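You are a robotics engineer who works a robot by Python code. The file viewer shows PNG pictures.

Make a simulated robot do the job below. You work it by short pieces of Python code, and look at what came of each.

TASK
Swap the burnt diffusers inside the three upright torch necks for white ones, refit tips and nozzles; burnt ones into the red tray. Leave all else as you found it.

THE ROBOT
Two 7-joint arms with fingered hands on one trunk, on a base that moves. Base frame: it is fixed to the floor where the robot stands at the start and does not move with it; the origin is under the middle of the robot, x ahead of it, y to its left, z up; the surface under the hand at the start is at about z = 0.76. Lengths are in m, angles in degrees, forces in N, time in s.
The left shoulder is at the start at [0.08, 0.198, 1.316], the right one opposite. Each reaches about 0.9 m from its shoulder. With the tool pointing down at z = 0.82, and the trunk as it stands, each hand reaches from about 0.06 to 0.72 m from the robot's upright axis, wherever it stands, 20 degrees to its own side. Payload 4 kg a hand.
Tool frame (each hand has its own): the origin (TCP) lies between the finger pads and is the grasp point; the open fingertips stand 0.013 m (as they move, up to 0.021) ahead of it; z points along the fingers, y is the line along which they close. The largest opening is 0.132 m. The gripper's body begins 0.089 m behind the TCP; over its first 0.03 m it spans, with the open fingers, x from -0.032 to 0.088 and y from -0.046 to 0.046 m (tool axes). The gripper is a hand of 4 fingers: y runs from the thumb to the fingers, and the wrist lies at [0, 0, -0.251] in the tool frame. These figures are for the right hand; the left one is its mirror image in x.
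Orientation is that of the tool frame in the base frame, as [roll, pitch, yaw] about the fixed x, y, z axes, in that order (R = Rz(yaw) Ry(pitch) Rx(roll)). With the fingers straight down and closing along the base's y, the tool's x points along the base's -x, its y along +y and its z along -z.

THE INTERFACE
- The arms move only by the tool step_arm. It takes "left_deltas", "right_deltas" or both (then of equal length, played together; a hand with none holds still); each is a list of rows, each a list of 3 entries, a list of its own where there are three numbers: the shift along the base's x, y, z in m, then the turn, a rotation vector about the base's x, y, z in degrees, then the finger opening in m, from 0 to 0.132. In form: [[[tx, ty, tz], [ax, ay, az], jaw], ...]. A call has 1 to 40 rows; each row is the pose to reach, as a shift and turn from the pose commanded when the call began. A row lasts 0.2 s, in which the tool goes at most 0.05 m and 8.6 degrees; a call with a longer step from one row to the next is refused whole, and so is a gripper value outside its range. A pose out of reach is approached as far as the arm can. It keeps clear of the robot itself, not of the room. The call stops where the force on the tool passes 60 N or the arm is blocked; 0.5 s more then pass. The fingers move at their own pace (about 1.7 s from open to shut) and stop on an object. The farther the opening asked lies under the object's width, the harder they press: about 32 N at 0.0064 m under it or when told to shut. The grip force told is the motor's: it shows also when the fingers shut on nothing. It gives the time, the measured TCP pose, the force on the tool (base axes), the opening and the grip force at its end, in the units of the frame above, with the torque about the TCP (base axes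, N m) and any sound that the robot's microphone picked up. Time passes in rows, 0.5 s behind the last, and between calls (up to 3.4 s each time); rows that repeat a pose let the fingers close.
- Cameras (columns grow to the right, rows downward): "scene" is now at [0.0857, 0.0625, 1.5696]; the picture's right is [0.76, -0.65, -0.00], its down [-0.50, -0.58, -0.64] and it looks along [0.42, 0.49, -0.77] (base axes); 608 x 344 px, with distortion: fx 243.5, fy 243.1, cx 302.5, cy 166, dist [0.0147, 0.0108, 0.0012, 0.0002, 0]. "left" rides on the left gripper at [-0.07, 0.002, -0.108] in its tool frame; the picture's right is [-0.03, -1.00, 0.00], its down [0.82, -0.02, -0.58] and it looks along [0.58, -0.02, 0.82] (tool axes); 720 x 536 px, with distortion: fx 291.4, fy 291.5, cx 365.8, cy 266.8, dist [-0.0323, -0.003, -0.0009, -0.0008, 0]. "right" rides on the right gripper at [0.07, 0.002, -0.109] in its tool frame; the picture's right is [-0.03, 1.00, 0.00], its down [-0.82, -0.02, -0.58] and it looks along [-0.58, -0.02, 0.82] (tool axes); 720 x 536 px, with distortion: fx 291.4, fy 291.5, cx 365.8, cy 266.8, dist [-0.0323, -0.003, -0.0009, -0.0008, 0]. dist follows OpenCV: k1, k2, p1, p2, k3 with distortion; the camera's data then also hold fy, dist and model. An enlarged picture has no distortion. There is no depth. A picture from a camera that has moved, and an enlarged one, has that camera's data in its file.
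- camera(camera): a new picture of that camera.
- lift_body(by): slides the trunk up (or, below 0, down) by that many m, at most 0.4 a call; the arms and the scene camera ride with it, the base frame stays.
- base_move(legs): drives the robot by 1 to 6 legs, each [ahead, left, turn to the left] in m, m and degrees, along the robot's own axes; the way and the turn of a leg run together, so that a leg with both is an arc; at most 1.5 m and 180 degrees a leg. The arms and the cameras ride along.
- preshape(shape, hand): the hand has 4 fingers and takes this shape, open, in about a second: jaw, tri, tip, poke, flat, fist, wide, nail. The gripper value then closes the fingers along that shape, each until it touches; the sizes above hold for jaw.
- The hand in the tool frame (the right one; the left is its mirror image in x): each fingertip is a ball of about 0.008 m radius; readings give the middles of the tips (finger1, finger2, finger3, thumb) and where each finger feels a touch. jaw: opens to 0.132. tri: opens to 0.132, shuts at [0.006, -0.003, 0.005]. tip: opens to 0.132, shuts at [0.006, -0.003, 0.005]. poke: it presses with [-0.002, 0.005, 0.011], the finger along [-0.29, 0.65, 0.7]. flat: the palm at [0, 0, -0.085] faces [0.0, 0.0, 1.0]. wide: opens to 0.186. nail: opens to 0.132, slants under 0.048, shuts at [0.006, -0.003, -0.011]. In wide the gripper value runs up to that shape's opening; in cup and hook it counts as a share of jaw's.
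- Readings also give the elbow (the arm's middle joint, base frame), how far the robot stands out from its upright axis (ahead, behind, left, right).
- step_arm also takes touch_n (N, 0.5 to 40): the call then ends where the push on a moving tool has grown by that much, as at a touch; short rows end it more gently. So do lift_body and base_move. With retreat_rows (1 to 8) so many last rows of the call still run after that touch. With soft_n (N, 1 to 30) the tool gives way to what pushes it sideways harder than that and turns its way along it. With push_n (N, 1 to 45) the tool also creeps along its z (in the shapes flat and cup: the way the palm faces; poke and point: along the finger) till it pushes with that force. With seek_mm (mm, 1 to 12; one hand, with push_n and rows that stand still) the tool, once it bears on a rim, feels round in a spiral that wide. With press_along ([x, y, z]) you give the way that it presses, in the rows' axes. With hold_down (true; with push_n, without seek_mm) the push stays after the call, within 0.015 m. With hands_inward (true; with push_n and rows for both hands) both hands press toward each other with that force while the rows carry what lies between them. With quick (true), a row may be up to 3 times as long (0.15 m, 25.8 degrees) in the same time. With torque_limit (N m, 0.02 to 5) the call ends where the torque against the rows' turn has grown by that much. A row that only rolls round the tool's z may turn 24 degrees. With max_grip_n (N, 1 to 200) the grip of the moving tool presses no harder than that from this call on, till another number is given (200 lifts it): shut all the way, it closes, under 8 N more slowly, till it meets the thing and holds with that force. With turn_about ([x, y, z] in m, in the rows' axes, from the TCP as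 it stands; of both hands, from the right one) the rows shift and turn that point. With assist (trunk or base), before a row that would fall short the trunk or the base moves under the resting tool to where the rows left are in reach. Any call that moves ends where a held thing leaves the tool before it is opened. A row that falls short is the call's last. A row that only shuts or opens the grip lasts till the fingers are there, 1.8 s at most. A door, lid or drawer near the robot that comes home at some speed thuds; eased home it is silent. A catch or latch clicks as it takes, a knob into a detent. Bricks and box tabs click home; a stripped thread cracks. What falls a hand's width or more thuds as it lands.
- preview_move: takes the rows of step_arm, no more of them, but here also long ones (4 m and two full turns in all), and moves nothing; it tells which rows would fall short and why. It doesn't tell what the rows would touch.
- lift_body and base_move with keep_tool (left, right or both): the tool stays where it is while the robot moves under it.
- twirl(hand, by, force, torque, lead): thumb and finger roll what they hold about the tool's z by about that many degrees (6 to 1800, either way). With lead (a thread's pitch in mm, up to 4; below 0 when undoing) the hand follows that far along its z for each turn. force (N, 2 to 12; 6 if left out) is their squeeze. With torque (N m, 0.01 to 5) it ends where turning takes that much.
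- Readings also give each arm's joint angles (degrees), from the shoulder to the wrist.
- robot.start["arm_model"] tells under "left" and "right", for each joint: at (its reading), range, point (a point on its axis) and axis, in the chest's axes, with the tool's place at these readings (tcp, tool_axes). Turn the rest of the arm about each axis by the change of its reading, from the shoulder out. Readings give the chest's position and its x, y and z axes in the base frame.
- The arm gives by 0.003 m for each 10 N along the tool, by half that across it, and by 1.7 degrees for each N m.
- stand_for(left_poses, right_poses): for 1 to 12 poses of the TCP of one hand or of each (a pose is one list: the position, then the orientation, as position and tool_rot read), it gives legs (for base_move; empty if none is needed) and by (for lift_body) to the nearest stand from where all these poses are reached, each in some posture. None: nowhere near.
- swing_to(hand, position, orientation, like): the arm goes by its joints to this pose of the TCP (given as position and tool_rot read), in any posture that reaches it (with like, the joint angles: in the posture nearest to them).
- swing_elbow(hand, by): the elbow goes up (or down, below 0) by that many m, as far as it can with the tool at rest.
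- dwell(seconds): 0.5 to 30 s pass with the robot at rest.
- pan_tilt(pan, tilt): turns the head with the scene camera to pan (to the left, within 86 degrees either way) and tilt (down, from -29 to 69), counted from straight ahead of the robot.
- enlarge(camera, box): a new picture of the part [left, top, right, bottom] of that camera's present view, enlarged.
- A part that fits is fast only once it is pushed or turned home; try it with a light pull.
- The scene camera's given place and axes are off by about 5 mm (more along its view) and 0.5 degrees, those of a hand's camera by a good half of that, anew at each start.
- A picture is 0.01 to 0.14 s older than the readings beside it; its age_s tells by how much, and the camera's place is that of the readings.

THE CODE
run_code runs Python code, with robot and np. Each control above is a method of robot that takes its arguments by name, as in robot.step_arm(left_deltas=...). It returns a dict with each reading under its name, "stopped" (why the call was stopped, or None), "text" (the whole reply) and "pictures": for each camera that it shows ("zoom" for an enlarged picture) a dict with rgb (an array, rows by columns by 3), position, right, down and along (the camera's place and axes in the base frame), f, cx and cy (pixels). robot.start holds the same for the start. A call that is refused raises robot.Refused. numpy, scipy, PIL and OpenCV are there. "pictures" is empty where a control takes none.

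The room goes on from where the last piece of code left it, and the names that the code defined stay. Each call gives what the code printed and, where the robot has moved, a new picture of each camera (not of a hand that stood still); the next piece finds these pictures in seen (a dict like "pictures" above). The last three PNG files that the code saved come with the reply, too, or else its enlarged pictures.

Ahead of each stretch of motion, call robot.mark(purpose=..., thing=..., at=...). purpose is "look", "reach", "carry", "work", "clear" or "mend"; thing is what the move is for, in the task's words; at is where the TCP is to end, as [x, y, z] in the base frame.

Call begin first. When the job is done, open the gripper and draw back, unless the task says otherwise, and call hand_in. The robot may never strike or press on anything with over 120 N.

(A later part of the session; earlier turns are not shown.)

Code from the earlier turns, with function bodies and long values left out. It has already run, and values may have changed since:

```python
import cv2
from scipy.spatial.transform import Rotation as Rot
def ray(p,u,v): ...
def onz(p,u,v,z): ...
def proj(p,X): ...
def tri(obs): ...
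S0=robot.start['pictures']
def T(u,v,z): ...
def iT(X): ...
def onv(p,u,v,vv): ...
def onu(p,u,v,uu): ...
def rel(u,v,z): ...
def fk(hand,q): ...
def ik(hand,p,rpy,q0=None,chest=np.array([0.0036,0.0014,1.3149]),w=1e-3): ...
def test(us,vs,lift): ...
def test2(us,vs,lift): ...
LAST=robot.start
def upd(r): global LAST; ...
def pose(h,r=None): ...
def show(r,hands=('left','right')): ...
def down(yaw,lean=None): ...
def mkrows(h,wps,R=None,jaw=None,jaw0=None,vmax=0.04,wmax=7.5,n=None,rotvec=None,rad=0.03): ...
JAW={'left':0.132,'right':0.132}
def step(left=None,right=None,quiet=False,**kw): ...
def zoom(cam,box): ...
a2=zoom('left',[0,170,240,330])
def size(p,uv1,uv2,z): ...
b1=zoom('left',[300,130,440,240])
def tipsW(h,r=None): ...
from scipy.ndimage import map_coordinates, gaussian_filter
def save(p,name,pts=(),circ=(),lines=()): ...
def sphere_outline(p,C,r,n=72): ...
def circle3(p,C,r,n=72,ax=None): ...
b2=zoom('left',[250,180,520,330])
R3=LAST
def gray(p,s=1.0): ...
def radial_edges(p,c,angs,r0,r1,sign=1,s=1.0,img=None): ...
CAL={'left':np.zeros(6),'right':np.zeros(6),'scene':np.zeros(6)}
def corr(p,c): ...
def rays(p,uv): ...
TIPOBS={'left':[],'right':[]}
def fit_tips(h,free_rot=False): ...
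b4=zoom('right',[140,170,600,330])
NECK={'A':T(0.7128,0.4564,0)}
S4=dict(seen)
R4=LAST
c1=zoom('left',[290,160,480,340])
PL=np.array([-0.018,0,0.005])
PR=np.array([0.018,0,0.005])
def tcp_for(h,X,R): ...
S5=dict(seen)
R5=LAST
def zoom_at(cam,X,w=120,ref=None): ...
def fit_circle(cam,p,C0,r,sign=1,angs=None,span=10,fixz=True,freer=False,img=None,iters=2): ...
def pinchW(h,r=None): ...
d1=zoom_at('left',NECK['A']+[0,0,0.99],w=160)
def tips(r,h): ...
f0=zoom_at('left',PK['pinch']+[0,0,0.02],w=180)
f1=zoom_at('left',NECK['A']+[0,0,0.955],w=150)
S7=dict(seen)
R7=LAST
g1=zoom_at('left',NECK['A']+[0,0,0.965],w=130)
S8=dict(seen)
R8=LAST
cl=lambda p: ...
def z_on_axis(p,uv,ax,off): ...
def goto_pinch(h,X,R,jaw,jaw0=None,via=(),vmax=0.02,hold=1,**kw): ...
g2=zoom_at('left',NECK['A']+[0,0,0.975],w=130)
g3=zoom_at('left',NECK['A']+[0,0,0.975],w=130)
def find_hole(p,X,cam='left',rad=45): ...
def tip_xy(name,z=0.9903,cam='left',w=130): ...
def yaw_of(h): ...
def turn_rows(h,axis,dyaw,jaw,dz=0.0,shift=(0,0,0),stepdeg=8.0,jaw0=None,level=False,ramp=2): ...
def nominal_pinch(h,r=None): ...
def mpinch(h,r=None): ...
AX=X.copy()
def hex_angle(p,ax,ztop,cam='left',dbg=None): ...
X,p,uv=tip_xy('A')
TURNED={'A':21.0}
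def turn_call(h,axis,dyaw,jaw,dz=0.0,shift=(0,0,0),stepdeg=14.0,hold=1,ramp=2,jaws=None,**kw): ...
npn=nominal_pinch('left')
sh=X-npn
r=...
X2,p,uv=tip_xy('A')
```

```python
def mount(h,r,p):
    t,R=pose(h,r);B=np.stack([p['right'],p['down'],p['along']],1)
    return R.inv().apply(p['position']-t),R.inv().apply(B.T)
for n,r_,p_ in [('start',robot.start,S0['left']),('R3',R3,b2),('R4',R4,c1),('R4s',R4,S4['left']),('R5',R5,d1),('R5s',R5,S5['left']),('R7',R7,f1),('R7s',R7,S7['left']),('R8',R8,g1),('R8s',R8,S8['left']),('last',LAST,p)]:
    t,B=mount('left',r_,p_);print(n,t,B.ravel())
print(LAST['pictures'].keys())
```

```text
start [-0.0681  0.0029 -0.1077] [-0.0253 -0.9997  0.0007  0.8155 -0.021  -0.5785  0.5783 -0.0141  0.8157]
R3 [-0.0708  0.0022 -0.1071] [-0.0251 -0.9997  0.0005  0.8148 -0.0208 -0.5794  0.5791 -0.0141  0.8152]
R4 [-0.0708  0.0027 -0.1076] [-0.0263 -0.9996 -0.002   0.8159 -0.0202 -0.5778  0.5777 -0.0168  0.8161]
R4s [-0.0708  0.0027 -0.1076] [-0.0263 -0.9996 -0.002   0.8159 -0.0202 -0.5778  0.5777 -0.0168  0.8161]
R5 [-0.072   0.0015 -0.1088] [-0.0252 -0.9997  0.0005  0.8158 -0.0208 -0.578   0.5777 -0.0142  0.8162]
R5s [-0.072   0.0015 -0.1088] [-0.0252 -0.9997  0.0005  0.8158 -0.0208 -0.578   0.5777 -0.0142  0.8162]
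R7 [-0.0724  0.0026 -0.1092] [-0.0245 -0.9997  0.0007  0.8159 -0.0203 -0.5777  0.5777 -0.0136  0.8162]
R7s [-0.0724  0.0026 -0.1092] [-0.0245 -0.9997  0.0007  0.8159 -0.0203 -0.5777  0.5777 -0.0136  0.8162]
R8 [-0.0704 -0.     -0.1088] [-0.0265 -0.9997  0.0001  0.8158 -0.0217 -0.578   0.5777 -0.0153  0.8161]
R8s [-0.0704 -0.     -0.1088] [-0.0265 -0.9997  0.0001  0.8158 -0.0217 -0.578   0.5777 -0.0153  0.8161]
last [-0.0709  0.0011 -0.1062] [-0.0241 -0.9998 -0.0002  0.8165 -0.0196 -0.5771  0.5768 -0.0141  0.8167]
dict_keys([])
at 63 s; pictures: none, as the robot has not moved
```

```python
def orth(B):
    a,_,b=np.linalg.svd(B);return a@b
MB={'left':orth(np.array([[-0.0253,-0.9997,0.0003],[0.8158,-0.0207,-0.578],[0.5777,-0.0145,0.8161]]).T)}
MT={'left':np.array([-0.0703,0.002,-0.108]),'right':np.array([0.070,0.002,-0.109])}
for r_,p_ in [(robot.start,S0['right']),(R3,b4)]: print(mount('right',r_,p_))
MB['right']=orth(np.array([[-0.0245,0.9997,0.0005],[-0.8162,-0.0195,-0.5775],[-0.5773,-0.0147,0.8164]]).T)
def cam_pose(h,p):
    B=orth(np.stack([p['right'],p['down'],p['along']],1));R=Rot.from_matrix(B@MB[h].T)
    return np.array(p['position'])-R.apply(MT[h]),R
def add_tipobs(h,p,ys,which=(0,1,2,3)):
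    t,R=cam_pose(h,p);q=corr(p,CAL[h]);sx=-1 if h=='left' else 1
    xs=[0.018*sx,-0.018*sx,-0.018*sx,0.018*sx];pts=[];lines=[]
    for i in which:
        w=t+R.apply([xs[i],ys[i],0.005]);c=proj(q,w)[0];rad=0.0078*p['f']/((w-q['position'])@q['along'])
        mid=proj(q,t+R.apply([xs[i],0,0.005]))[0]
        a=np.arange(-55,45,5) if mid[0]>c[0] else np.arange(135,235,5)
        E=radial_edges(p,c,a,rad*0.7,rad*1.35);TIPOBS[h].append((p,w,E));pts+=list(E)
    return pts
TIPOBS['left']=[]
k1=zoom('left',[290,180,470,315])
P1=add_tipobs('left',b2,[0.0368,0.0368,-0.0368,-0.0386]);P2=add_tipobs('left',f0,[0.0316,0.0314,-0.0316,-0.0309]);P3=add_tipobs('left',k1,[0.0198,0.0187,-0.0206,-0.02])
c,rt=fit_tips('left');CAL['left']=c
for p_,P_,nm in ((f0,P2,'cal.png'),(k1,P3,'cal2.png')):
    save(p_,nm,pts=P_,lines=[sphere_outline(cl(p_),w,rt) for pp,w,E in TIPOBS['left'] if pp is p_])
for pp in (b1,d1,c1,g1,g2,g3,p):
    uv=find_hole(pp,NECK['A']+[0,0,0.9903]);print(uv,None if uv is None else iT(onz(cl(pp),*uv,0.9903)),iT(cam_pose('left',pp)[0]))
X,e=tri([(cl(b1),320,389),(cl(a2),324,328),(cl(d1),349,258),(cl(g1),366.2,383.7),(cl(c1),352,420),(cl(g2),356.3,351.6),(cl(p),364.5,294.2)]);print('tip top',iT(X),e)
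```

```text
(array([ 0.069 ,  0.002 , -0.1091]), array([[-0.0243,  0.9997,  0.0015],
       [-0.8162, -0.0191, -0.5774],
       [-0.5772, -0.0152,  0.8165]]))
(array([ 0.0679,  0.001 , -0.108 ]), array([[-0.0237,  0.9998,  0.0002],
       [-0.8166, -0.0192, -0.577 ],
       [-0.5768, -0.0138,  0.8167]]))
left [-4.472  -0.9227  2.6868  8.1541  0.     -0.      0.0001] rms mm 0.6346886484775922
[320.2727 389.1169] [0.7116 0.4559 0.9903] [0.7163 0.4629 1.0297]
[348.5935 257.9019] [0.7107 0.456  0.9903] [0.7308 0.4576 0.966 ]
[351.7727 419.8485] [0.7105 0.4563 0.9903] [0.7123 0.4552 0.9607]
[366.2102 383.6818] [0.713  0.4567 0.9903] [0.7302 0.458  1.009 ]
[356.3129 351.6403] [0.7113 0.4561 0.9903] [0.7301 0.4589 0.9815]
[375.565  344.9634] [0.7109 0.4558 0.9903] [0.7296 0.4604 0.9821]
[364.4449 294.2511] [0.7105 0.4548 0.9903] [0.7258 0.4638 0.979 ]
tip top [0.7131 0.4563 0.9874] [0.00047363146923005956, 0.0012012096251841934, 0.0005685044731580704, 0.0011683222854292842, 0.00037175302274312504, 0.00029190531481389345, 0.0012673554836492003]
at 63 s; pictures: cal.png, cal2.png
```

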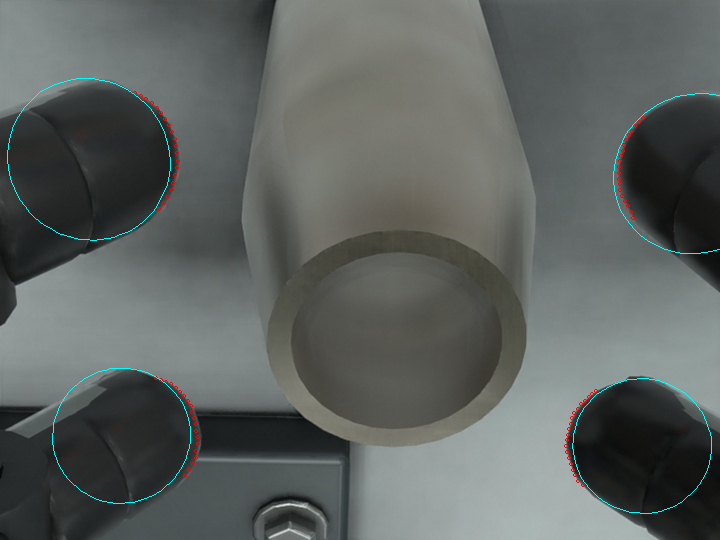

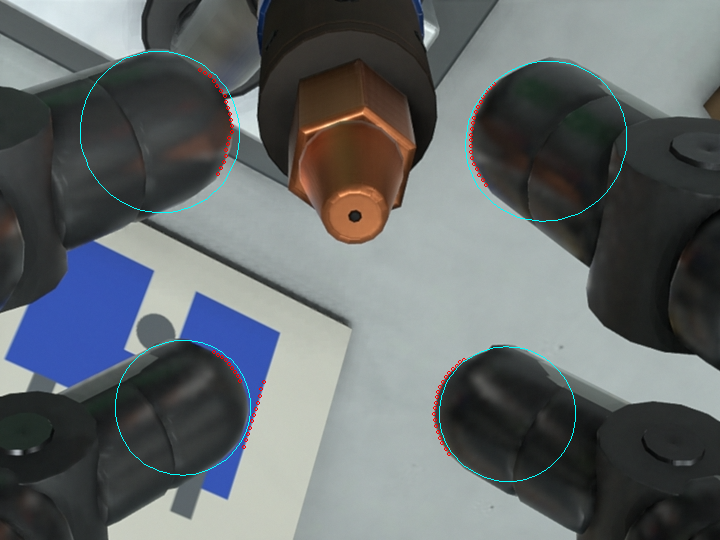

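```python
def hp(h):
    p=robot.camera(camera=h)['pictures'][h];return cam_pose(h,p)
_pose_read=pose
def pose(h,r=None):
    if r is not None: return _pose_read(h,r)
    t,R=hp(h);t2,R2=_pose_read(h)
    return t,R
def nominal_pinch(h,r=None):
    p,R=pose(h,r);return p+R.apply(PL if h=='left' else PR)
CAL['left']=np.array([-0.0044,-0.0006,0.0015,0,0,0])
ZT=0.9885
Xa=onz(cl(p),364.5,294.2,ZT);npn=nominal_pinch('left');print(iT(Xa),iT(npn))
pA1=p;sh=Xa-npn;sh[2]=0;sh[2]=ZT-0.0143-npn[2];print(sh)
r=turn_call('left',npn,-140-yaw_of('left'),0.024,shift=sh,stepdeg=8.4)
tips(LAST,'left');print(LAST['left_joint angles'])
X2,p,uv=tip_xy('A',z=ZT);print(iT(X2),uv,iT(nominal_pinch('left')),'hex',hex_angle(p,X2,ZT))
X,e=tri([(cl(pA1),364.5,294.2),(cl(p),*uv)]);print(iT(X),e)
```

```text
[0.7114 0.4556 0.9885] [0.7101 0.4549 0.974 ]
[0.001  0.001  0.0002]
t 68.2 stopped None
  left [0.514  0.6536 0.9819] [179.7, -0.3, -139.5] F [0.1, 0.2, 0.2] M [0.01, -0.03, -0.01] open 0.0238 grip 0.0
  tips [[-0.0177, 0.0198, 0.0052], [0.018, 0.0202, 0.0056], [0.0182, -0.0206, 0.0053], [-0.0176, -0.02, 0.0048]] touch None meanF None pinch [0.7152 0.457  0.9768]
[-0.7, -31.1, 92.4, 44.0, 130.2, 134.0, -117.3]
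[0.711  0.4546 0.9885] [377.7943 363.96  ] [0.7136 0.4567 0.9761] hex 39.5
[0.7112 0.4551 0.9893] [0.00030697237487012835, 0.00030697237487005533]
at 68 s; pictures: scene, left, 115_zoom.png
```

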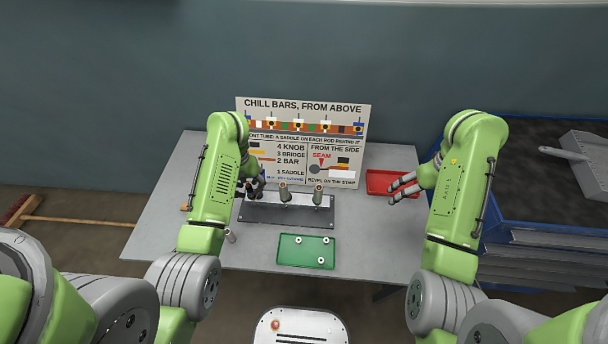

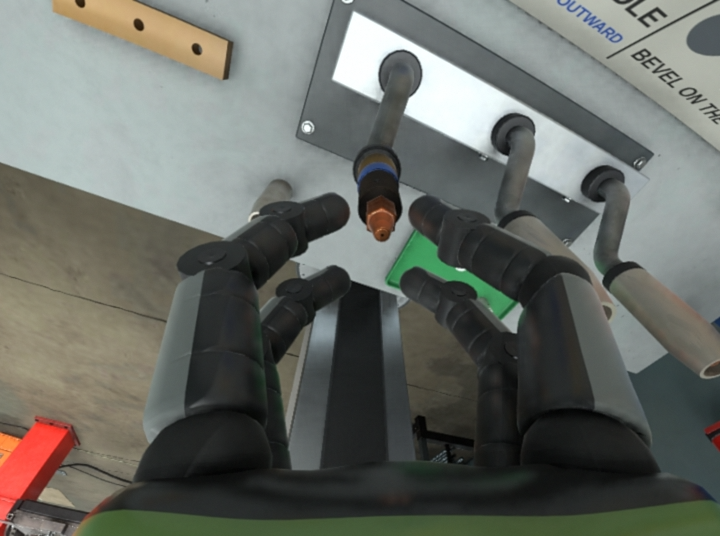

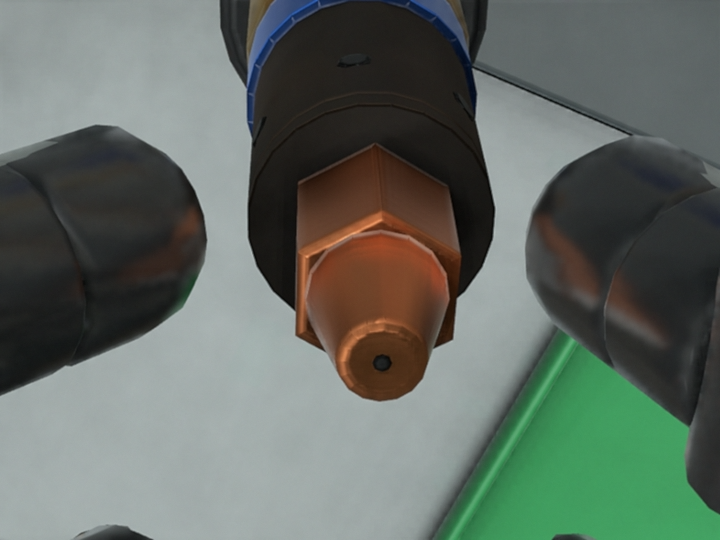

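```python
ZT=0.9893;NECK['A']=np.r_[X[:2],0]
def grip_at(h,Xp,jaw_mid=0.016,hold=2,**kw):
    d=(np.array(Xp)-nominal_pinch(h));print('  shift',iT(d)*1000)
    r=step(**{h:[[(d*0.7).tolist(),[0,0,0],JAW[h]],[d.tolist(),[0,0,0],jaw_mid]]+[[d.tolist(),[0,0,0],0.0]]*(1+hold)},**kw);tips(r,h);return r
r=grip_at('left',NECK['A']+[0,0,ZT-0.0143])
X1,p,uv=tip_xy('A',z=ZT);print(iT(X1),uv,iT(nominal_pinch('left')))
```

```text
shift [-2.3246 -1.6813 -1.105 ]
t 69.9 stopped None
  left [0.5116 0.6511 0.9799] [179.7, -0.4, -139.4] F [0.6, 0.9, 0.3] M [0.02, 0.01, 0.03] open 0.0135 grip 13.5
  tips [[-0.0177, 0.0124, 0.004], [0.0174, 0.0052, 0.0003], [0.018, -0.0049, 0.0007], [-0.0185, -0.0122, 0.0027]] touch [[-0.018, 0.0072, 0.0039], None, None, [-0.0177, -0.0063, 0.0038]] meanF [0.35, 0.69, -0.09] pinch [0.7125 0.4558 0.9764]
[0.7109 0.4555 0.9893] [357.9767 325.1783] [0.7113 0.4559 0.9759]
at 70 s; pictures: scene, left, 121_zoom.png
```

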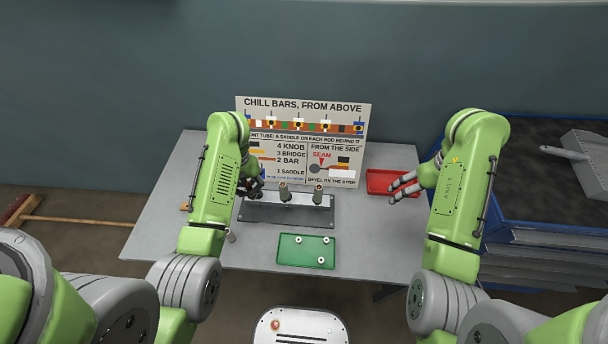

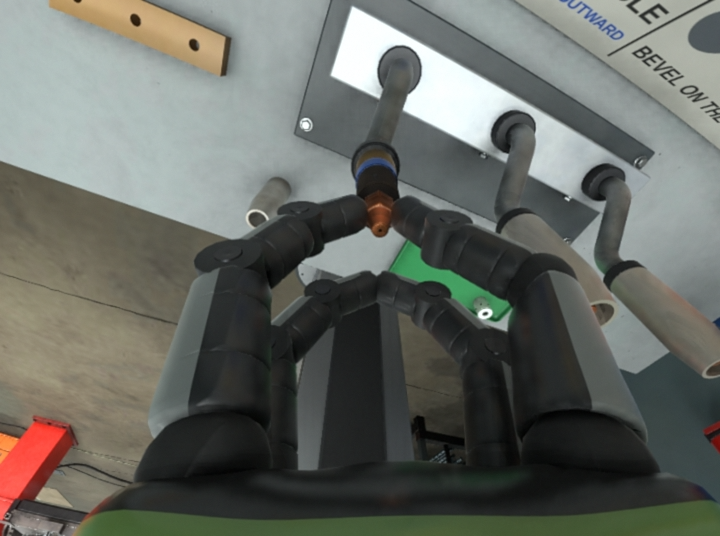

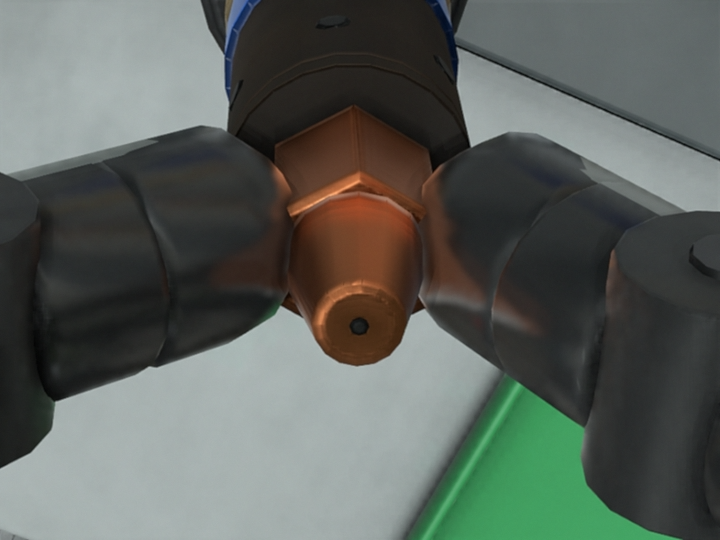

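```python
r=turn_call('left',X1,240,0.0,dz=0.0012,stepdeg=8.4,hold=2,torque_limit=0.6);tips(r,'left');print('Mpinch',mpinch('left'),LAST['left_joint angles'])
X1,p,uv=tip_xy('A',z=ZT+0.0008);print(iT(X1),uv,iT(nominal_pinch('left')))
```

```text
t 77.2 stopped None
  left [0.5226 0.6805 0.9814] [179.9, -0.4, 100.8] F [3.8, 1.8, 0.3] M [0.05, -0.04, 0.04] open 0.0133 grip 32.0
  tips [[-0.0177, 0.0104, 0.0035], [0.0181, 0.0044, 0.0015], [0.018, -0.0049, 0.0007], [-0.0179, -0.0103, 0.0036]] touch [[-0.0182, 0.0069, 0.0035], None, None, [-0.0179, -0.0074, 0.0033]] meanF [3.61, 2.24, -0.15] pinch [0.7132 0.4557 0.9777]
Mpinch [ 0.0359 -0.022  -0.0313] [2.4, -10.4, 52.8, 76.4, 104.2, 165.0, 94.0]
[0.7118 0.4565 0.9901] [357.8112 342.1325] [0.712  0.4569 0.9751]
at 77 s; pictures: scene, left, 127_zoom.png
```

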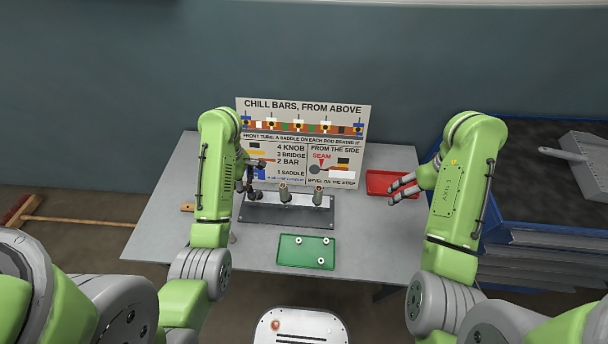

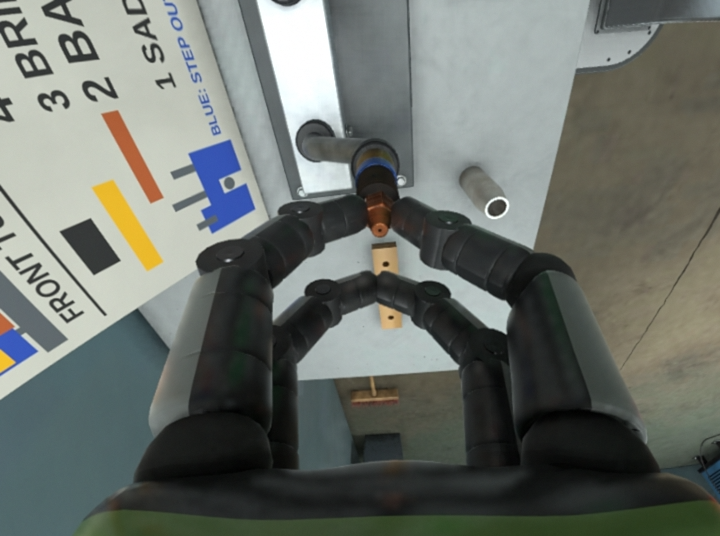

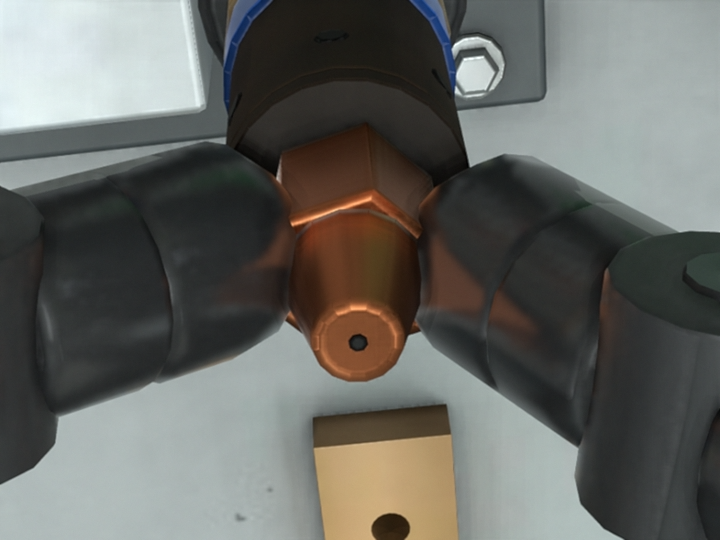

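```python
TURNED['A']+=233
def light_pull(h,dz=0.004,touch=5):
    z0=nominal_pinch(h)[2]
    r=step(**{h:[[[0,0,dz*t],[0,0,0],0.0] for t in (0.25,0.5,0.75,1,1,1,1)]},touch_n=touch);tips(r,h)
    print('  rose',nominal_pinch(h)[2]-z0);return r
r=light_pull('left')
X1,p,uv=tip_xy('A',z=ZT+0.0008);print(iT(X1),uv,iT(nominal_pinch('left')))
```

```text
t 78.6 stopped stopped in row 4 (left hand): the force on the tool changed by as much as was asked; the commanded pose now lies on the row's line, as far along as the tool got
  left [0.5229 0.6806 0.9816] [-179.9, -0.6, 100.6] F [-0.5, 1.4, -1.0] M [0.06, 0.02, 0.04] open 0.0133 grip 31.7
  tips [[-0.0177, 0.0104, 0.0035], [0.0181, 0.0044, 0.0015], [0.018, -0.0049, 0.0007], [-0.0179, -0.0118, 0.0036]] touch [[-0.0181, 0.0078, 0.0039], None, None, [-0.0176, -0.007, 0.0034]] meanF None pinch [0.7127 0.4558 0.9779]
  rose 0.000581468487869885
[0.7112 0.4557 0.9901] [362.6032 332.1498] [0.7117 0.4559 0.9757]
at 79 s; pictures: scene, 134_zoom.png
```

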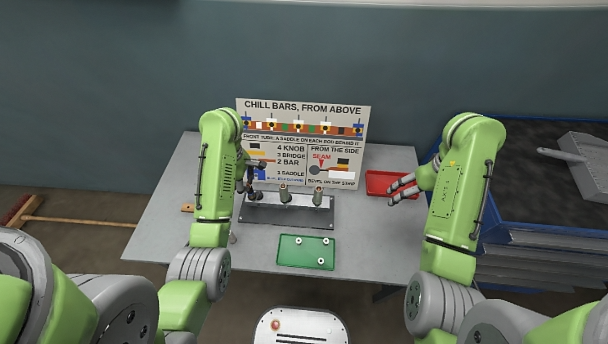

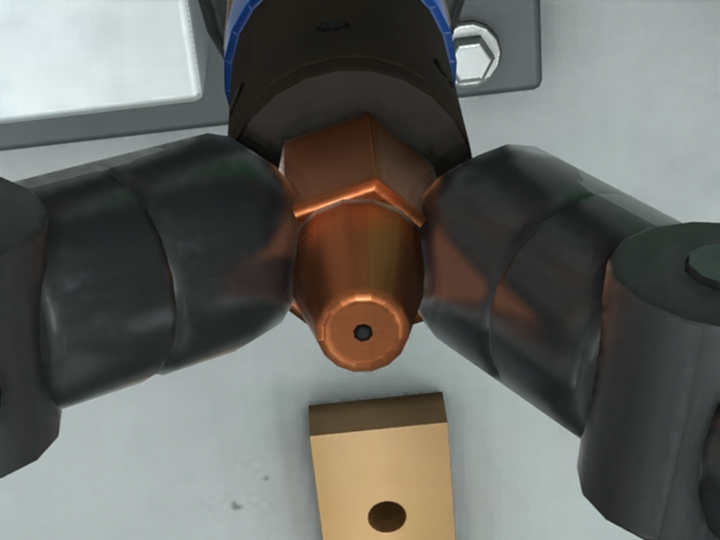

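```python
def swing_back(h,Xp,yaw_to,jaw=0.024,stepdeg=8.4):
    """open, and turn about the pinch to yaw_to, ending with the pinch at Xp"""
    p0,R0=pose(h);npn=p0+R0.apply(PL if h=='left' else PR);about=np.r_[npn[:2]-p0[:2],0.0]
    dyaw=yaw_to-yaw_of(h);sh=np.array(Xp)-npn
    n=int(np.ceil(abs(dyaw)/stepdeg))+2;w=np.ones(n);w[0]=w[-1]=1/3;w[1]=w[-2]=2/3;e=np.cumsum(w)/w.sum()
    rows=[[[0,0,0],[0,0,0],jaw]]+[[(sh*t).tolist(),[0,0,float(dyaw*t)],jaw] for t in e];rows+=rows[-1:]
    r=step(**{h:rows},turn_about=about.tolist());return r
def stroke(h,axis,dyaw,dz,extra=0.0,stepdeg=8.4,hold=3,**kw):
    p0,R0=pose(h);about=np.r_[axis[:2]-p0[:2],0.0]
    n=int(np.ceil(abs(dyaw)/stepdeg))+2;w=np.ones(n);w[0]=w[-1]=1/3;w[1]=w[-2]=2/3;e=np.cumsum(w)/w.sum()
    rows=[[[0,0,float(dz*t+extra*np.clip((t-0.6)/0.4,0,1))],[0,0,float(dyaw*t)],0.0] for t in e];rows+=rows[-1:]*hold
    r=step(**{h:rows},turn_about=about.tolist(),**kw);tips(r,h);print('  Mpinch',mpinch(h));return r
def near_yaw(hexa,want): return hexa+60*np.round((want-hexa)/60)
PITCH=0.00125
zt=ZT+PITCH*TURNED['A']/360
ha=hex_angle(p,X1,zt);print('hex',ha)
robot.mark(purpose='work',thing='tip of the left torch neck',at=tcp_for('left',NECK['A']+[0,0,zt-0.015],down(near_yaw(ha,-140))).tolist())
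r=swing_back('left',NECK['A']+[0,0,zt-0.015],near_yaw(ha,-140))
X2,p,uv=tip_xy('A',z=zt);print(iT(X2),uv,iT(nominal_pinch('left')),'hex',hex_angle(p,X2,zt),yaw_of('left'))
pB=p
```

```text
hex 31.0
t 86.5 stopped None
  left [0.5091 0.6517 0.9825] [179.9, -0.3, -149.4] F [0.3, -0.5, -1.0] M [0.03, -0.04, -0.03] open 0.0248 grip 0.1
Traceback (most recent call last):
  File "code45", line 20, in <module>
    X2,p,uv=tip_xy('A',z=zt);print(iT(X2),uv,iT(nominal_pinch('left')),'hex',hex_angle(p,X2,zt),yaw_of('left'))
                                   ~~^^^^
  File "code4", line 5, in iT
    def iT(X): return np.array([X@U,X@V,X[2]])
                                ~^~
ValueError: matmul: Input operand 0 does not have enough dimensions (has 0, gufunc core with signature (n?,k),(k,m?)->(n?,m?) requires 1)
at 86 s; pictures: scene, left, 141_zoom.png
```

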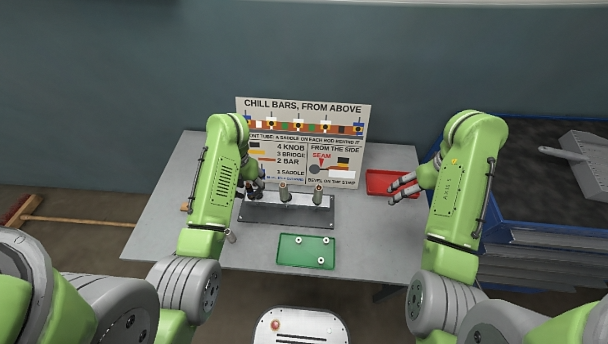

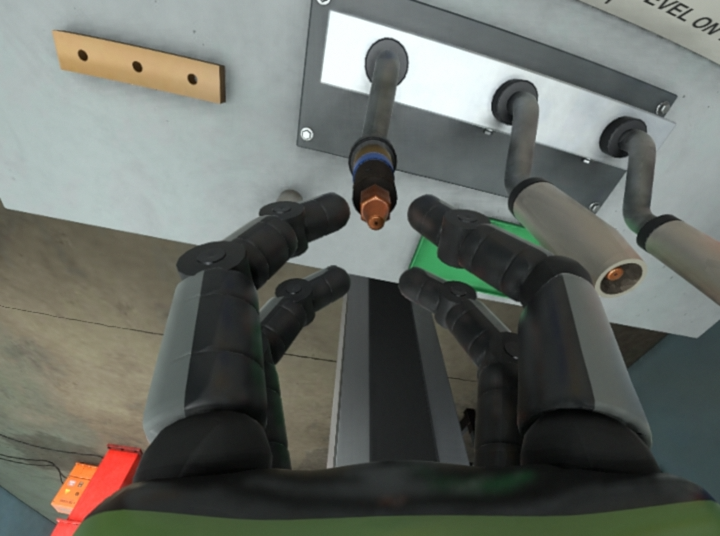

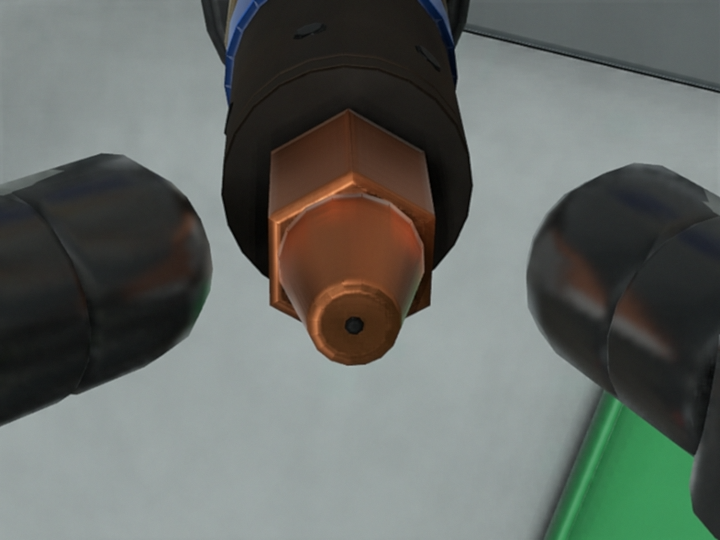

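```python
def find_hole(p,X,cam='left',rad=110):
    q=corr(p,CAL[cam]);u,v=proj(q,X)[0]
    im=np.asarray(p['rgb']).astype(float)
    D=(X-q['position'])@q['along'];r0=0.00065*p['f']/D
    red=im[...,0]-im[...,2];k=int(r0*3)+1
    yy,xx=np.mgrid[-k:k+1,-k:k+1];rr=np.hypot(xx,yy)
    inner=(rr<r0*0.8).astype(float);inner/=inner.sum()
    A=cv2.filter2D(red,-1,inner);Ar=cv2.filter2D(im[...,0],-1,inner);Bs=[];Br=[]
    for a in range(6):
        sec=((rr>r0*1.5)&(rr<r0*2.7)&(np.floor((np.arctan2(yy,xx)%(2*np.pi))/(np.pi/3))==a)).astype(float);sec/=sec.sum()
        Bs.append(cv2.filter2D(red,-1,sec));Br.append(cv2.filter2D(im[...,0],-1,sec))
    sc=(np.min(Bs,0)-A)+0.5*(np.min(Br,0)-Ar)
    Y,Xx=np.mgrid[:sc.shape[0],:sc.shape[1]];sc[np.hypot(Xx-u,Y-v)>rad]=-1e3
    j,i=np.unravel_index(np.argmax(sc),sc.shape)
    if sc[j,i]<15: return None
    m=np.hypot(Xx-i,Y-j)<r0*1.7;th=(A[j,i]+np.median([b[j,i] for b in Bs]))/2
    w=m&(gaussian_filter(red,0.8)<th)
    return np.array([Xx[w].mean(),Y[w].mean()])
for pp in (g1,g2,pA1): print(find_hole(pp,NECK['A']+[0,0,ZT]))
X2,p,uv=tip_xy('A',z=zt);print(iT(X2),uv,iT(nominal_pinch('left')),'hex',hex_angle(p,X2,zt),yaw_of('left'),LAST['left_joint angles'])
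```

```text
[366.1667 383.6667]
[356.2623 351.6311]
[364.4017 294.2222]
[0.711  0.4554 0.9902] [353.834  325.1042] [0.7092 0.4537 0.9774] hex 32.0 -149.35216748405588 [-0.7, -32.0, 91.2, 47.1, 129.2, 135.4, -128.1]
at 86 s; pictures: 144_zoom.png
```

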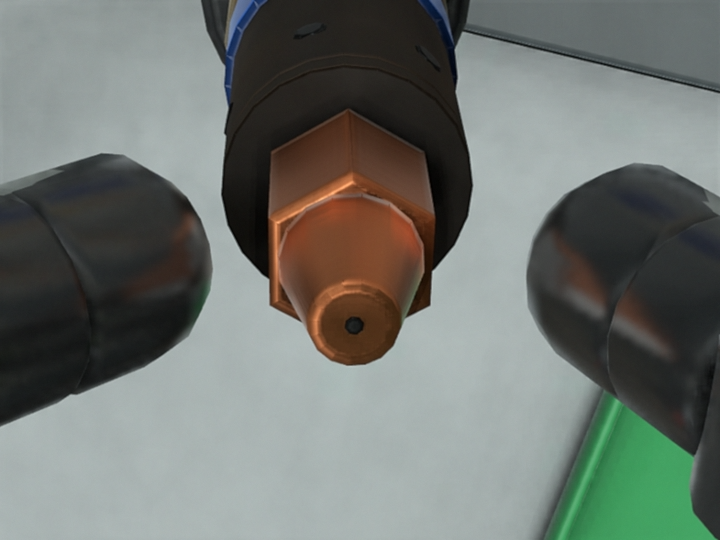

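```python
TURNED['A']=240+32-19.0
def grip_tip(name,zt,depth=0.0155):
    X2,p,uv=tip_xy(name,z=zt)
    r=grip_at('left',np.r_[X2[:2],zt-depth])
    X1,p,uv=tip_xy(name,z=zt);print('  tip',iT(X1),'pinch',iT(nominal_pinch('left')))
    return (X1+X2)/2
ax=grip_tip('A',zt)
z0=nominal_pinch('left')[2]
r=stroke('left',ax,240,PITCH*240/360,extra=0.002,torque_limit=0.6)
print('rose',nominal_pinch('left')[2]-z0)
X1,p,uv=tip_xy('A',z=zt+0.0008);print(iT(X1),uv,iT(nominal_pinch('left')))
```

```text
shift [ 1.836   1.6644 -2.7639]
t 88.0 stopped None
  left [0.5104 0.6549 0.9771] [179.8, -0.4, -149.4] F [0.9, 0.6, -0.9] M [-0.04, 0.04, 0.0] open 0.0096 grip 3.3
  tips [[-0.018, 0.0126, 0.004], [0.0172, 0.0056, 0.0049], [0.0184, -0.0047, 0.0044], [-0.0188, -0.013, 0.0036]] touch [[-0.0177, 0.0071, 0.0025], None, None, [-0.0183, -0.0076, 0.0039]] meanF [-0.09, 0.12, 0.33] pinch [0.7138 0.4566 0.9732]
  tip [0.7109 0.4559 0.9902] pinch [0.7111 0.4559 0.9736]
t 95.3 stopped None
  left [0.5237 0.6795 0.9787] [-179.6, -0.2, 90.6] F [-2.9, -1.6, -2.8] M [0.1, 0.02, -0.06] open 0.0076 grip 32.1
  tips [[-0.0186, 0.0108, 0.0025], [0.0182, 0.0038, 0.0049], [0.0185, -0.0046, 0.0047], [-0.0181, -0.0109, 0.003]] touch [[-0.0178, 0.0067, 0.0029], None, None, [-0.0183, -0.0073, 0.0039]] meanF [-2.34, -1.63, -2.93] pinch [0.7105 0.4546 0.9759]
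  Mpinch [ 0.0556  0.0077 -0.0177]
rose 0.0006744330354816475
[0.7109 0.4568 0.991 ] [376.6371 347.7944] [0.7107 0.4556 0.9742]
at 95 s; pictures: scene, left, 148_zoom.png, 152_zoom.png, 159_zoom.png
```

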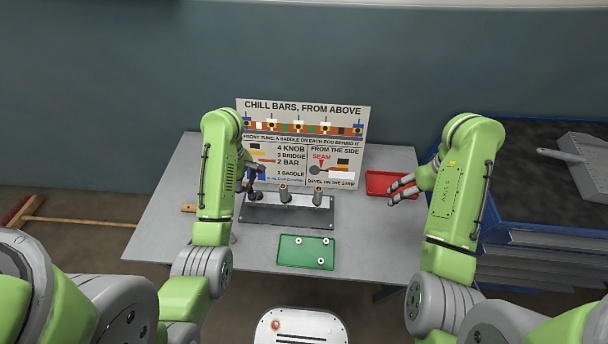

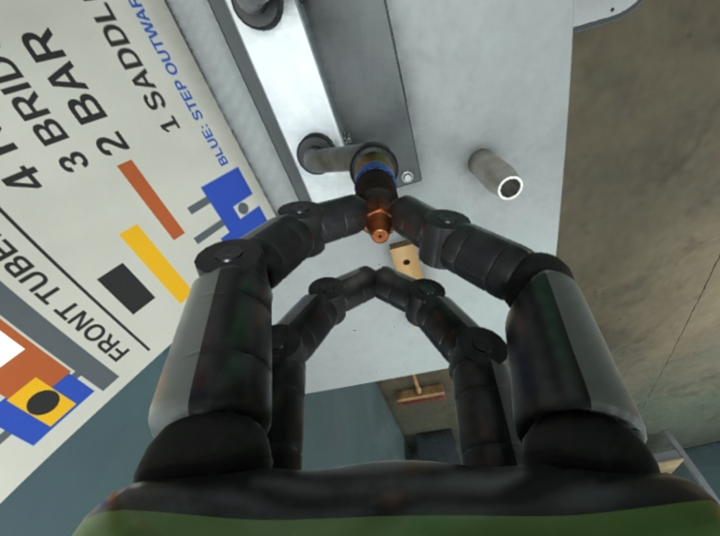

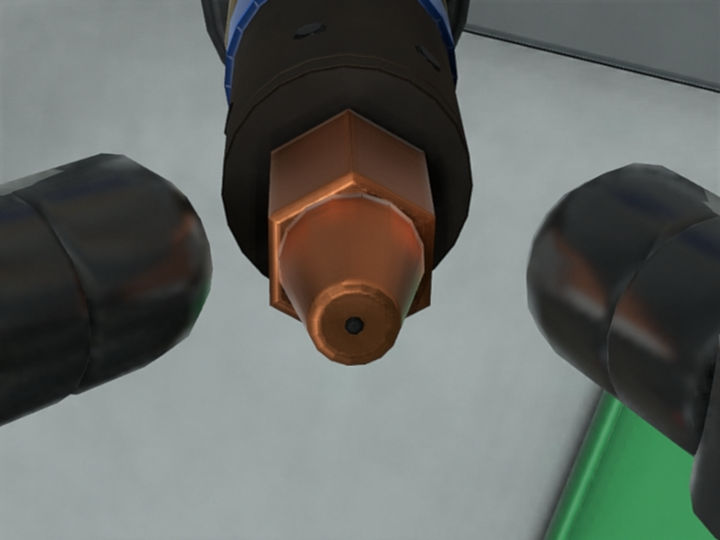

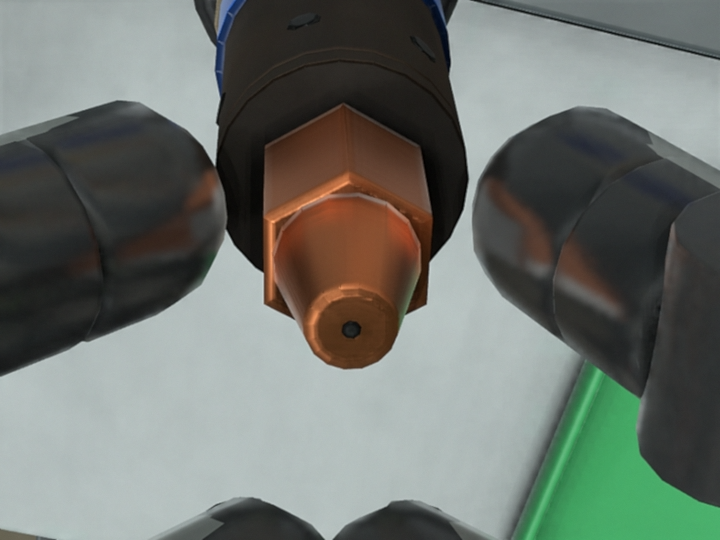

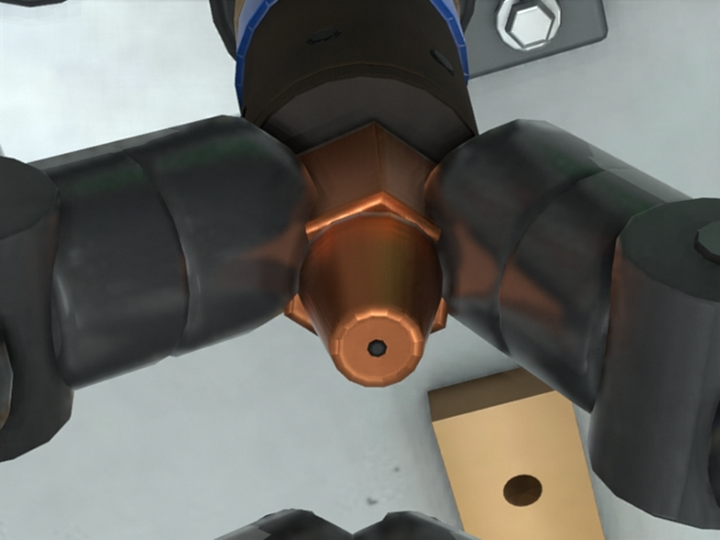

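```python
def undo_stroke(name,total=240,want=-140):
    zt=ZT+PITCH*TURNED[name]/360
    X1,p,uv=tip_xy(name,z=zt);ha=hex_angle(p,X1,zt)
    y0=near_yaw(ha,want)
    robot.mark(purpose='work',thing='tip of the '+NM[name]+' torch neck',at=tcp_for('left',NECK[name]+[0,0,zt-0.0155],down(y0+total)).tolist())
    swing_back('left',NECK[name]+[0,0,zt-0.0155],y0)
    ax=grip_tip(name,zt);z0=nominal_pinch('left')[2]
    r=stroke('left',ax,total,PITCH*total/360,extra=0.003,torque_limit=0.6)
    TURNED[name]+=total
    print('hex',ha,'turned',TURNED[name],'rose',nominal_pinch('left')[2]-z0)
    return r
NM={'A':'left','B':'middle','C':'right'}
TURNED['A']+=240
r=undo_stroke('A')
X1,p,uv=tip_xy('A',z=ZT+PITCH*TURNED['A']/360);print(iT(X1),uv,iT(nominal_pinch('left')))
save(p,'cal.png')
```

```text
t 103.4 stopped None
  left [0.511  0.6538 0.9824] [179.9, -0.3, -153.4] F [0.1, 0.1, -0.3] M [0.02, -0.03, 0.01] open 0.0252 grip 0.1
  shift [-0.9783  0.8374 -1.8587]
t 104.9 stopped None
  left [0.5089 0.6548 0.9805] [179.8, -0.6, -153.2] F [1.0, 0.4, 0.2] M [0.01, 0.02, 0.03] open 0.0156 grip 31.9
  tips [[-0.0183, 0.0121, 0.0031], [0.0178, 0.0052, 0.0], [0.0179, -0.0051, -0.0006], [-0.018, -0.0111, 0.0035]] touch [[-0.0193, 0.0068, 0.0031], None, None, [-0.0184, -0.0072, 0.0027]] meanF [-0.48, 0.06, 0.27] pinch [0.7122 0.4564 0.977 ]
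  tip [0.7118 0.4561 0.991 ] pinch [0.7115 0.4562 0.9749]
t 111.8 stopped None
  left [0.5271 0.681  0.9831] [-179.9, -0.1, 86.5] F [-1.5, -1.5, -7.4] M [0.15, 0.03, -0.01] open 0.0143 grip 32.1
  tips [[-0.0177, 0.0109, 0.004], [0.0178, 0.0052, 0.0], [0.0179, -0.0051, -0.0006], [-0.0178, -0.0121, 0.0029]] touch [[-0.0182, 0.0075, 0.0037], None, None, [-0.0181, -0.0063, 0.0031]] meanF [-1.67, -1.72, -6.94] pinch [0.7127 0.4561 0.9796]
  Mpinch [0.034  0.0293 0.0181]
hex 26.5 turned 733.0 rose 0.0033008378374245195
[0.7121 0.4572 0.9918] [359.2419 352.8226] [0.7127 0.4568 0.9782]
at 112 s; pictures: scene, left, cal.png
```

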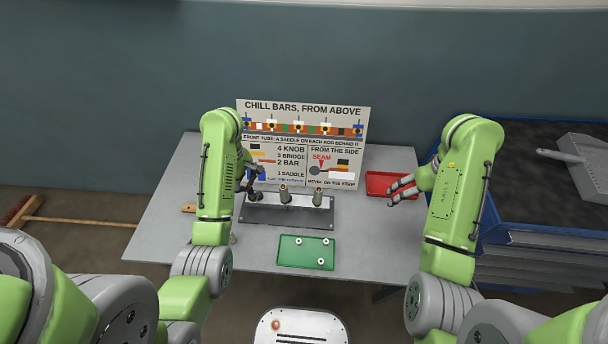

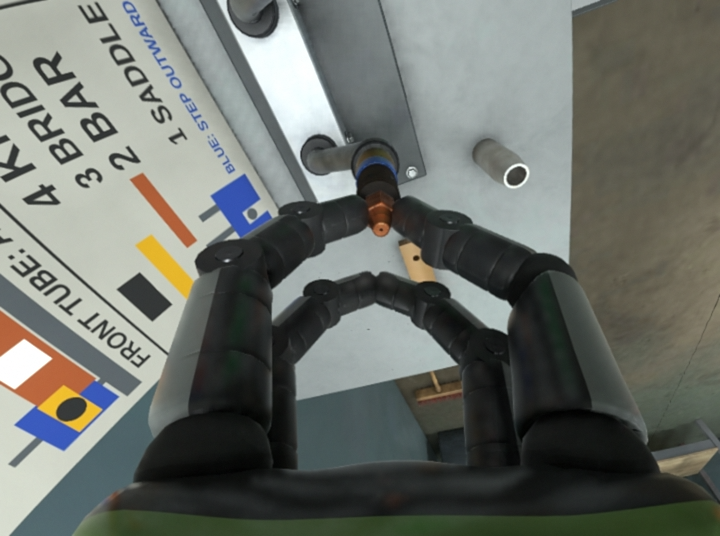

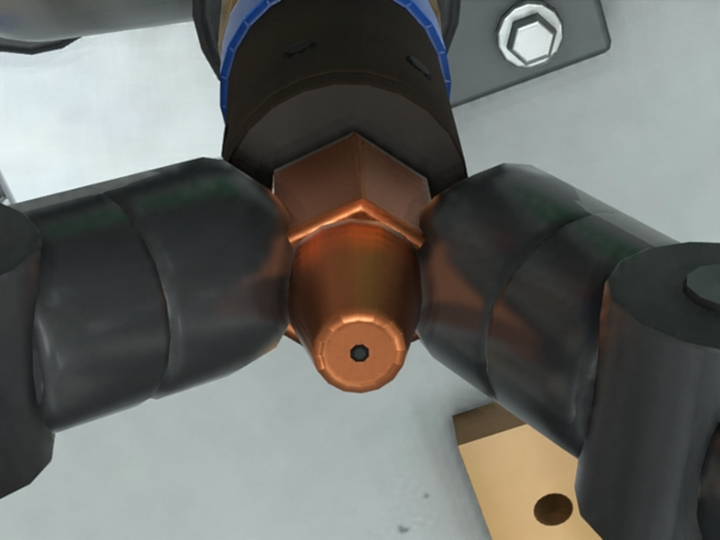

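```python
TURNED['A']=728;PITCH=0.001
r=undo_stroke('A')
X1,p,uv=tip_xy('A',z=ZT+PITCH*TURNED['A']/360);print(iT(X1),uv,iT(nominal_pinch('left')))
save(p,'cal.png')
```

```text
t 120.5 stopped None
  left [0.5092 0.6537 0.9828] [179.8, -0.4, -156.2] F [0.3, 0.6, -1.0] M [0.0, 0.01, 0.0] open 0.0237 grip 0.2
  shift [ 1.0314  1.5007 -1.2378]
t 121.9 stopped None
  left [0.5099 0.6551 0.9799] [179.8, -0.4, -156.1] F [1.7, 0.9, -0.3] M [-0.05, 0.03, -0.03] open 0.0146 grip 32.2
  tips [[-0.0181, 0.0125, 0.0029], [0.0175, 0.0053, 0.0015], [0.0175, -0.005, -0.0001], [-0.0181, -0.0119, 0.0032]] touch [[-0.0181, 0.0071, 0.0029], None, None, [-0.017, -0.0078, 0.0028]] meanF [1.33, 0.8, 0.15] pinch [0.7134 0.4553 0.9767]
  tip [0.7119 0.455  0.9913] pinch [0.7122 0.455  0.9751]
t 128.8 stopped None
  left [0.5269 0.6802 0.9826] [-180.0, -0.6, 84.2] F [1.5, -3.4, -4.8] M [0.06, -0.01, 0.03] open 0.014 grip 32.2
  tips [[-0.0181, 0.0125, 0.0029], [0.0175, 0.0053, 0.0015], [0.0175, -0.005, -0.0001], [-0.0181, -0.0119, 0.0032]] touch [[-0.0181, 0.007, 0.0029], None, None, [-0.0181, -0.0063, 0.0031]] meanF [1.75, -3.17, -4.49] pinch [0.7123 0.4551 0.9794]
  Mpinch [-0.0037  0.0072 -0.007 ]
hex 24.0 turned 968 rose 0.0018158268998461624
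[0.711  0.4571 0.992 ] [374.1111 348.7942] [0.7105 0.4564 0.9769]
at 129 s; pictures: scene, cal.png
```

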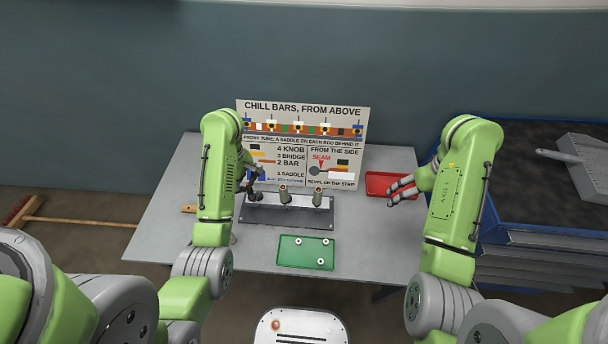

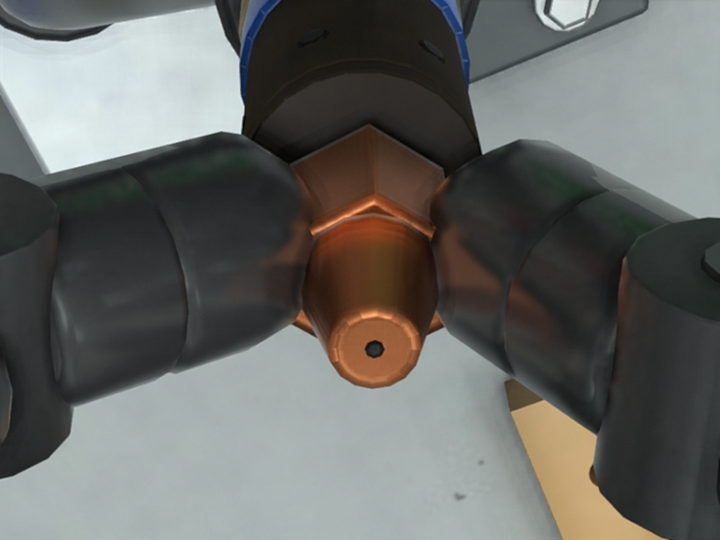

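```python
def ramp_e(dyaw,stepdeg=8.55):
    n=int(np.ceil(abs(dyaw)/stepdeg+1));w=np.ones(n);w[0]=w[-1]=0.5;return np.cumsum(w)/w.sum()
def swing_back(h,Xp,yaw_to,jaw=0.024):
    p0,R0=pose(h);npn=p0+R0.apply(PL if h=='left' else PR);about=np.r_[npn[:2]-p0[:2],0.0]
    dyaw=yaw_to-yaw_of(h);sh=np.array(Xp)-npn;e=ramp_e(dyaw)
    rows=[[[0,0,0],[0,0,0],jaw]]+[[(sh*t).tolist(),[0,0,float(dyaw*t)],jaw] for t in e];rows+=rows[-1:]
    return step(**{h:rows[:40]},turn_about=about.tolist())
def stroke(h,axis,dyaw,dz,extra=0.0,hold=3,stepdeg=8.55,**kw):
    p0,R0=pose(h);about=np.r_[axis[:2]-p0[:2],0.0];e=ramp_e(dyaw,stepdeg)
    rows=[[[0,0,float(dz*t+extra*np.clip((t-0.6)/0.4,0,1))],[0,0,float(dyaw*t)],0.0] for t in e];rows+=rows[-1:]*hold
    r=step(**{h:rows[:40]},turn_about=about.tolist(),**kw);tips(r,h);print('  Mpinch',mpinch(h),r[h+'_joint angles']);return r
TURNED['A']=965
r=undo_stroke('A',total=300,want=-155)
X1,p,uv=tip_xy('A',z=ZT+PITCH*TURNED['A']/360);print(iT(X1),uv,iT(nominal_pinch('left')))
save(p,'cal.png')
```

```text
t 136.6 stopped None
  left [0.5097 0.6544 0.9842] [-179.9, -0.3, -156.9] F [0.6, -0.7, -0.3] M [-0.03, -0.02, -0.03] open 0.0234 grip 0.1
  shift [-0.6678  0.5256 -4.2781]
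t 138.0 stopped None
  left [0.5085 0.6569 0.9799] [180.0, -0.3, -156.7] F [1.0, 0.1, 0.0] M [0.0, 0.04, -0.03] open 0.0147 grip 32.0
  tips [[-0.0172, 0.0103, 0.0032], [0.018, 0.0047, 0.0007], [0.0186, -0.0038, 0.0], [-0.0178, -0.0104, 0.0025]] touch [[-0.0181, 0.007, 0.0024], None, None, [-0.0198, -0.0074, 0.0037]] meanF [-0.08, -0.26, -0.26] pinch [0.7121 0.4568 0.977 ]
  tip [0.7117 0.4547 0.992 ] pinch [0.7116 0.455  0.9749]
t 146.7 stopped None
  left [0.5101 0.6731 0.9811] [-179.9, -0.2, 143.5] F [2.3, 2.6, -3.4] M [0.09, 0.06, 0.02] open 0.0131 grip 32.1
  tips [[-0.0177, 0.0127, 0.0044], [0.018, 0.0047, 0.0007], [0.0186, -0.0038, 0.0], [-0.0178, -0.0104, 0.0025]] touch [[-0.0176, 0.0069, 0.0041], None, None, [-0.0186, -0.0073, 0.0026]] meanF [2.02, 2.33, -3.81] pinch [0.7124 0.4564 0.9776]
  Mpinch [ 0.0374  0.0152 -0.0353] [2.1, -12.0, 50.2, 80.2, 104.7, 164.8, 137.4]
hex 23.5 turned 1265 rose 0.002015519045684644
[0.7103 0.4562 0.9928] [362.976 345.136] [0.7105 0.456  0.9769]
at 147 s; pictures: scene, left, cal.png
```

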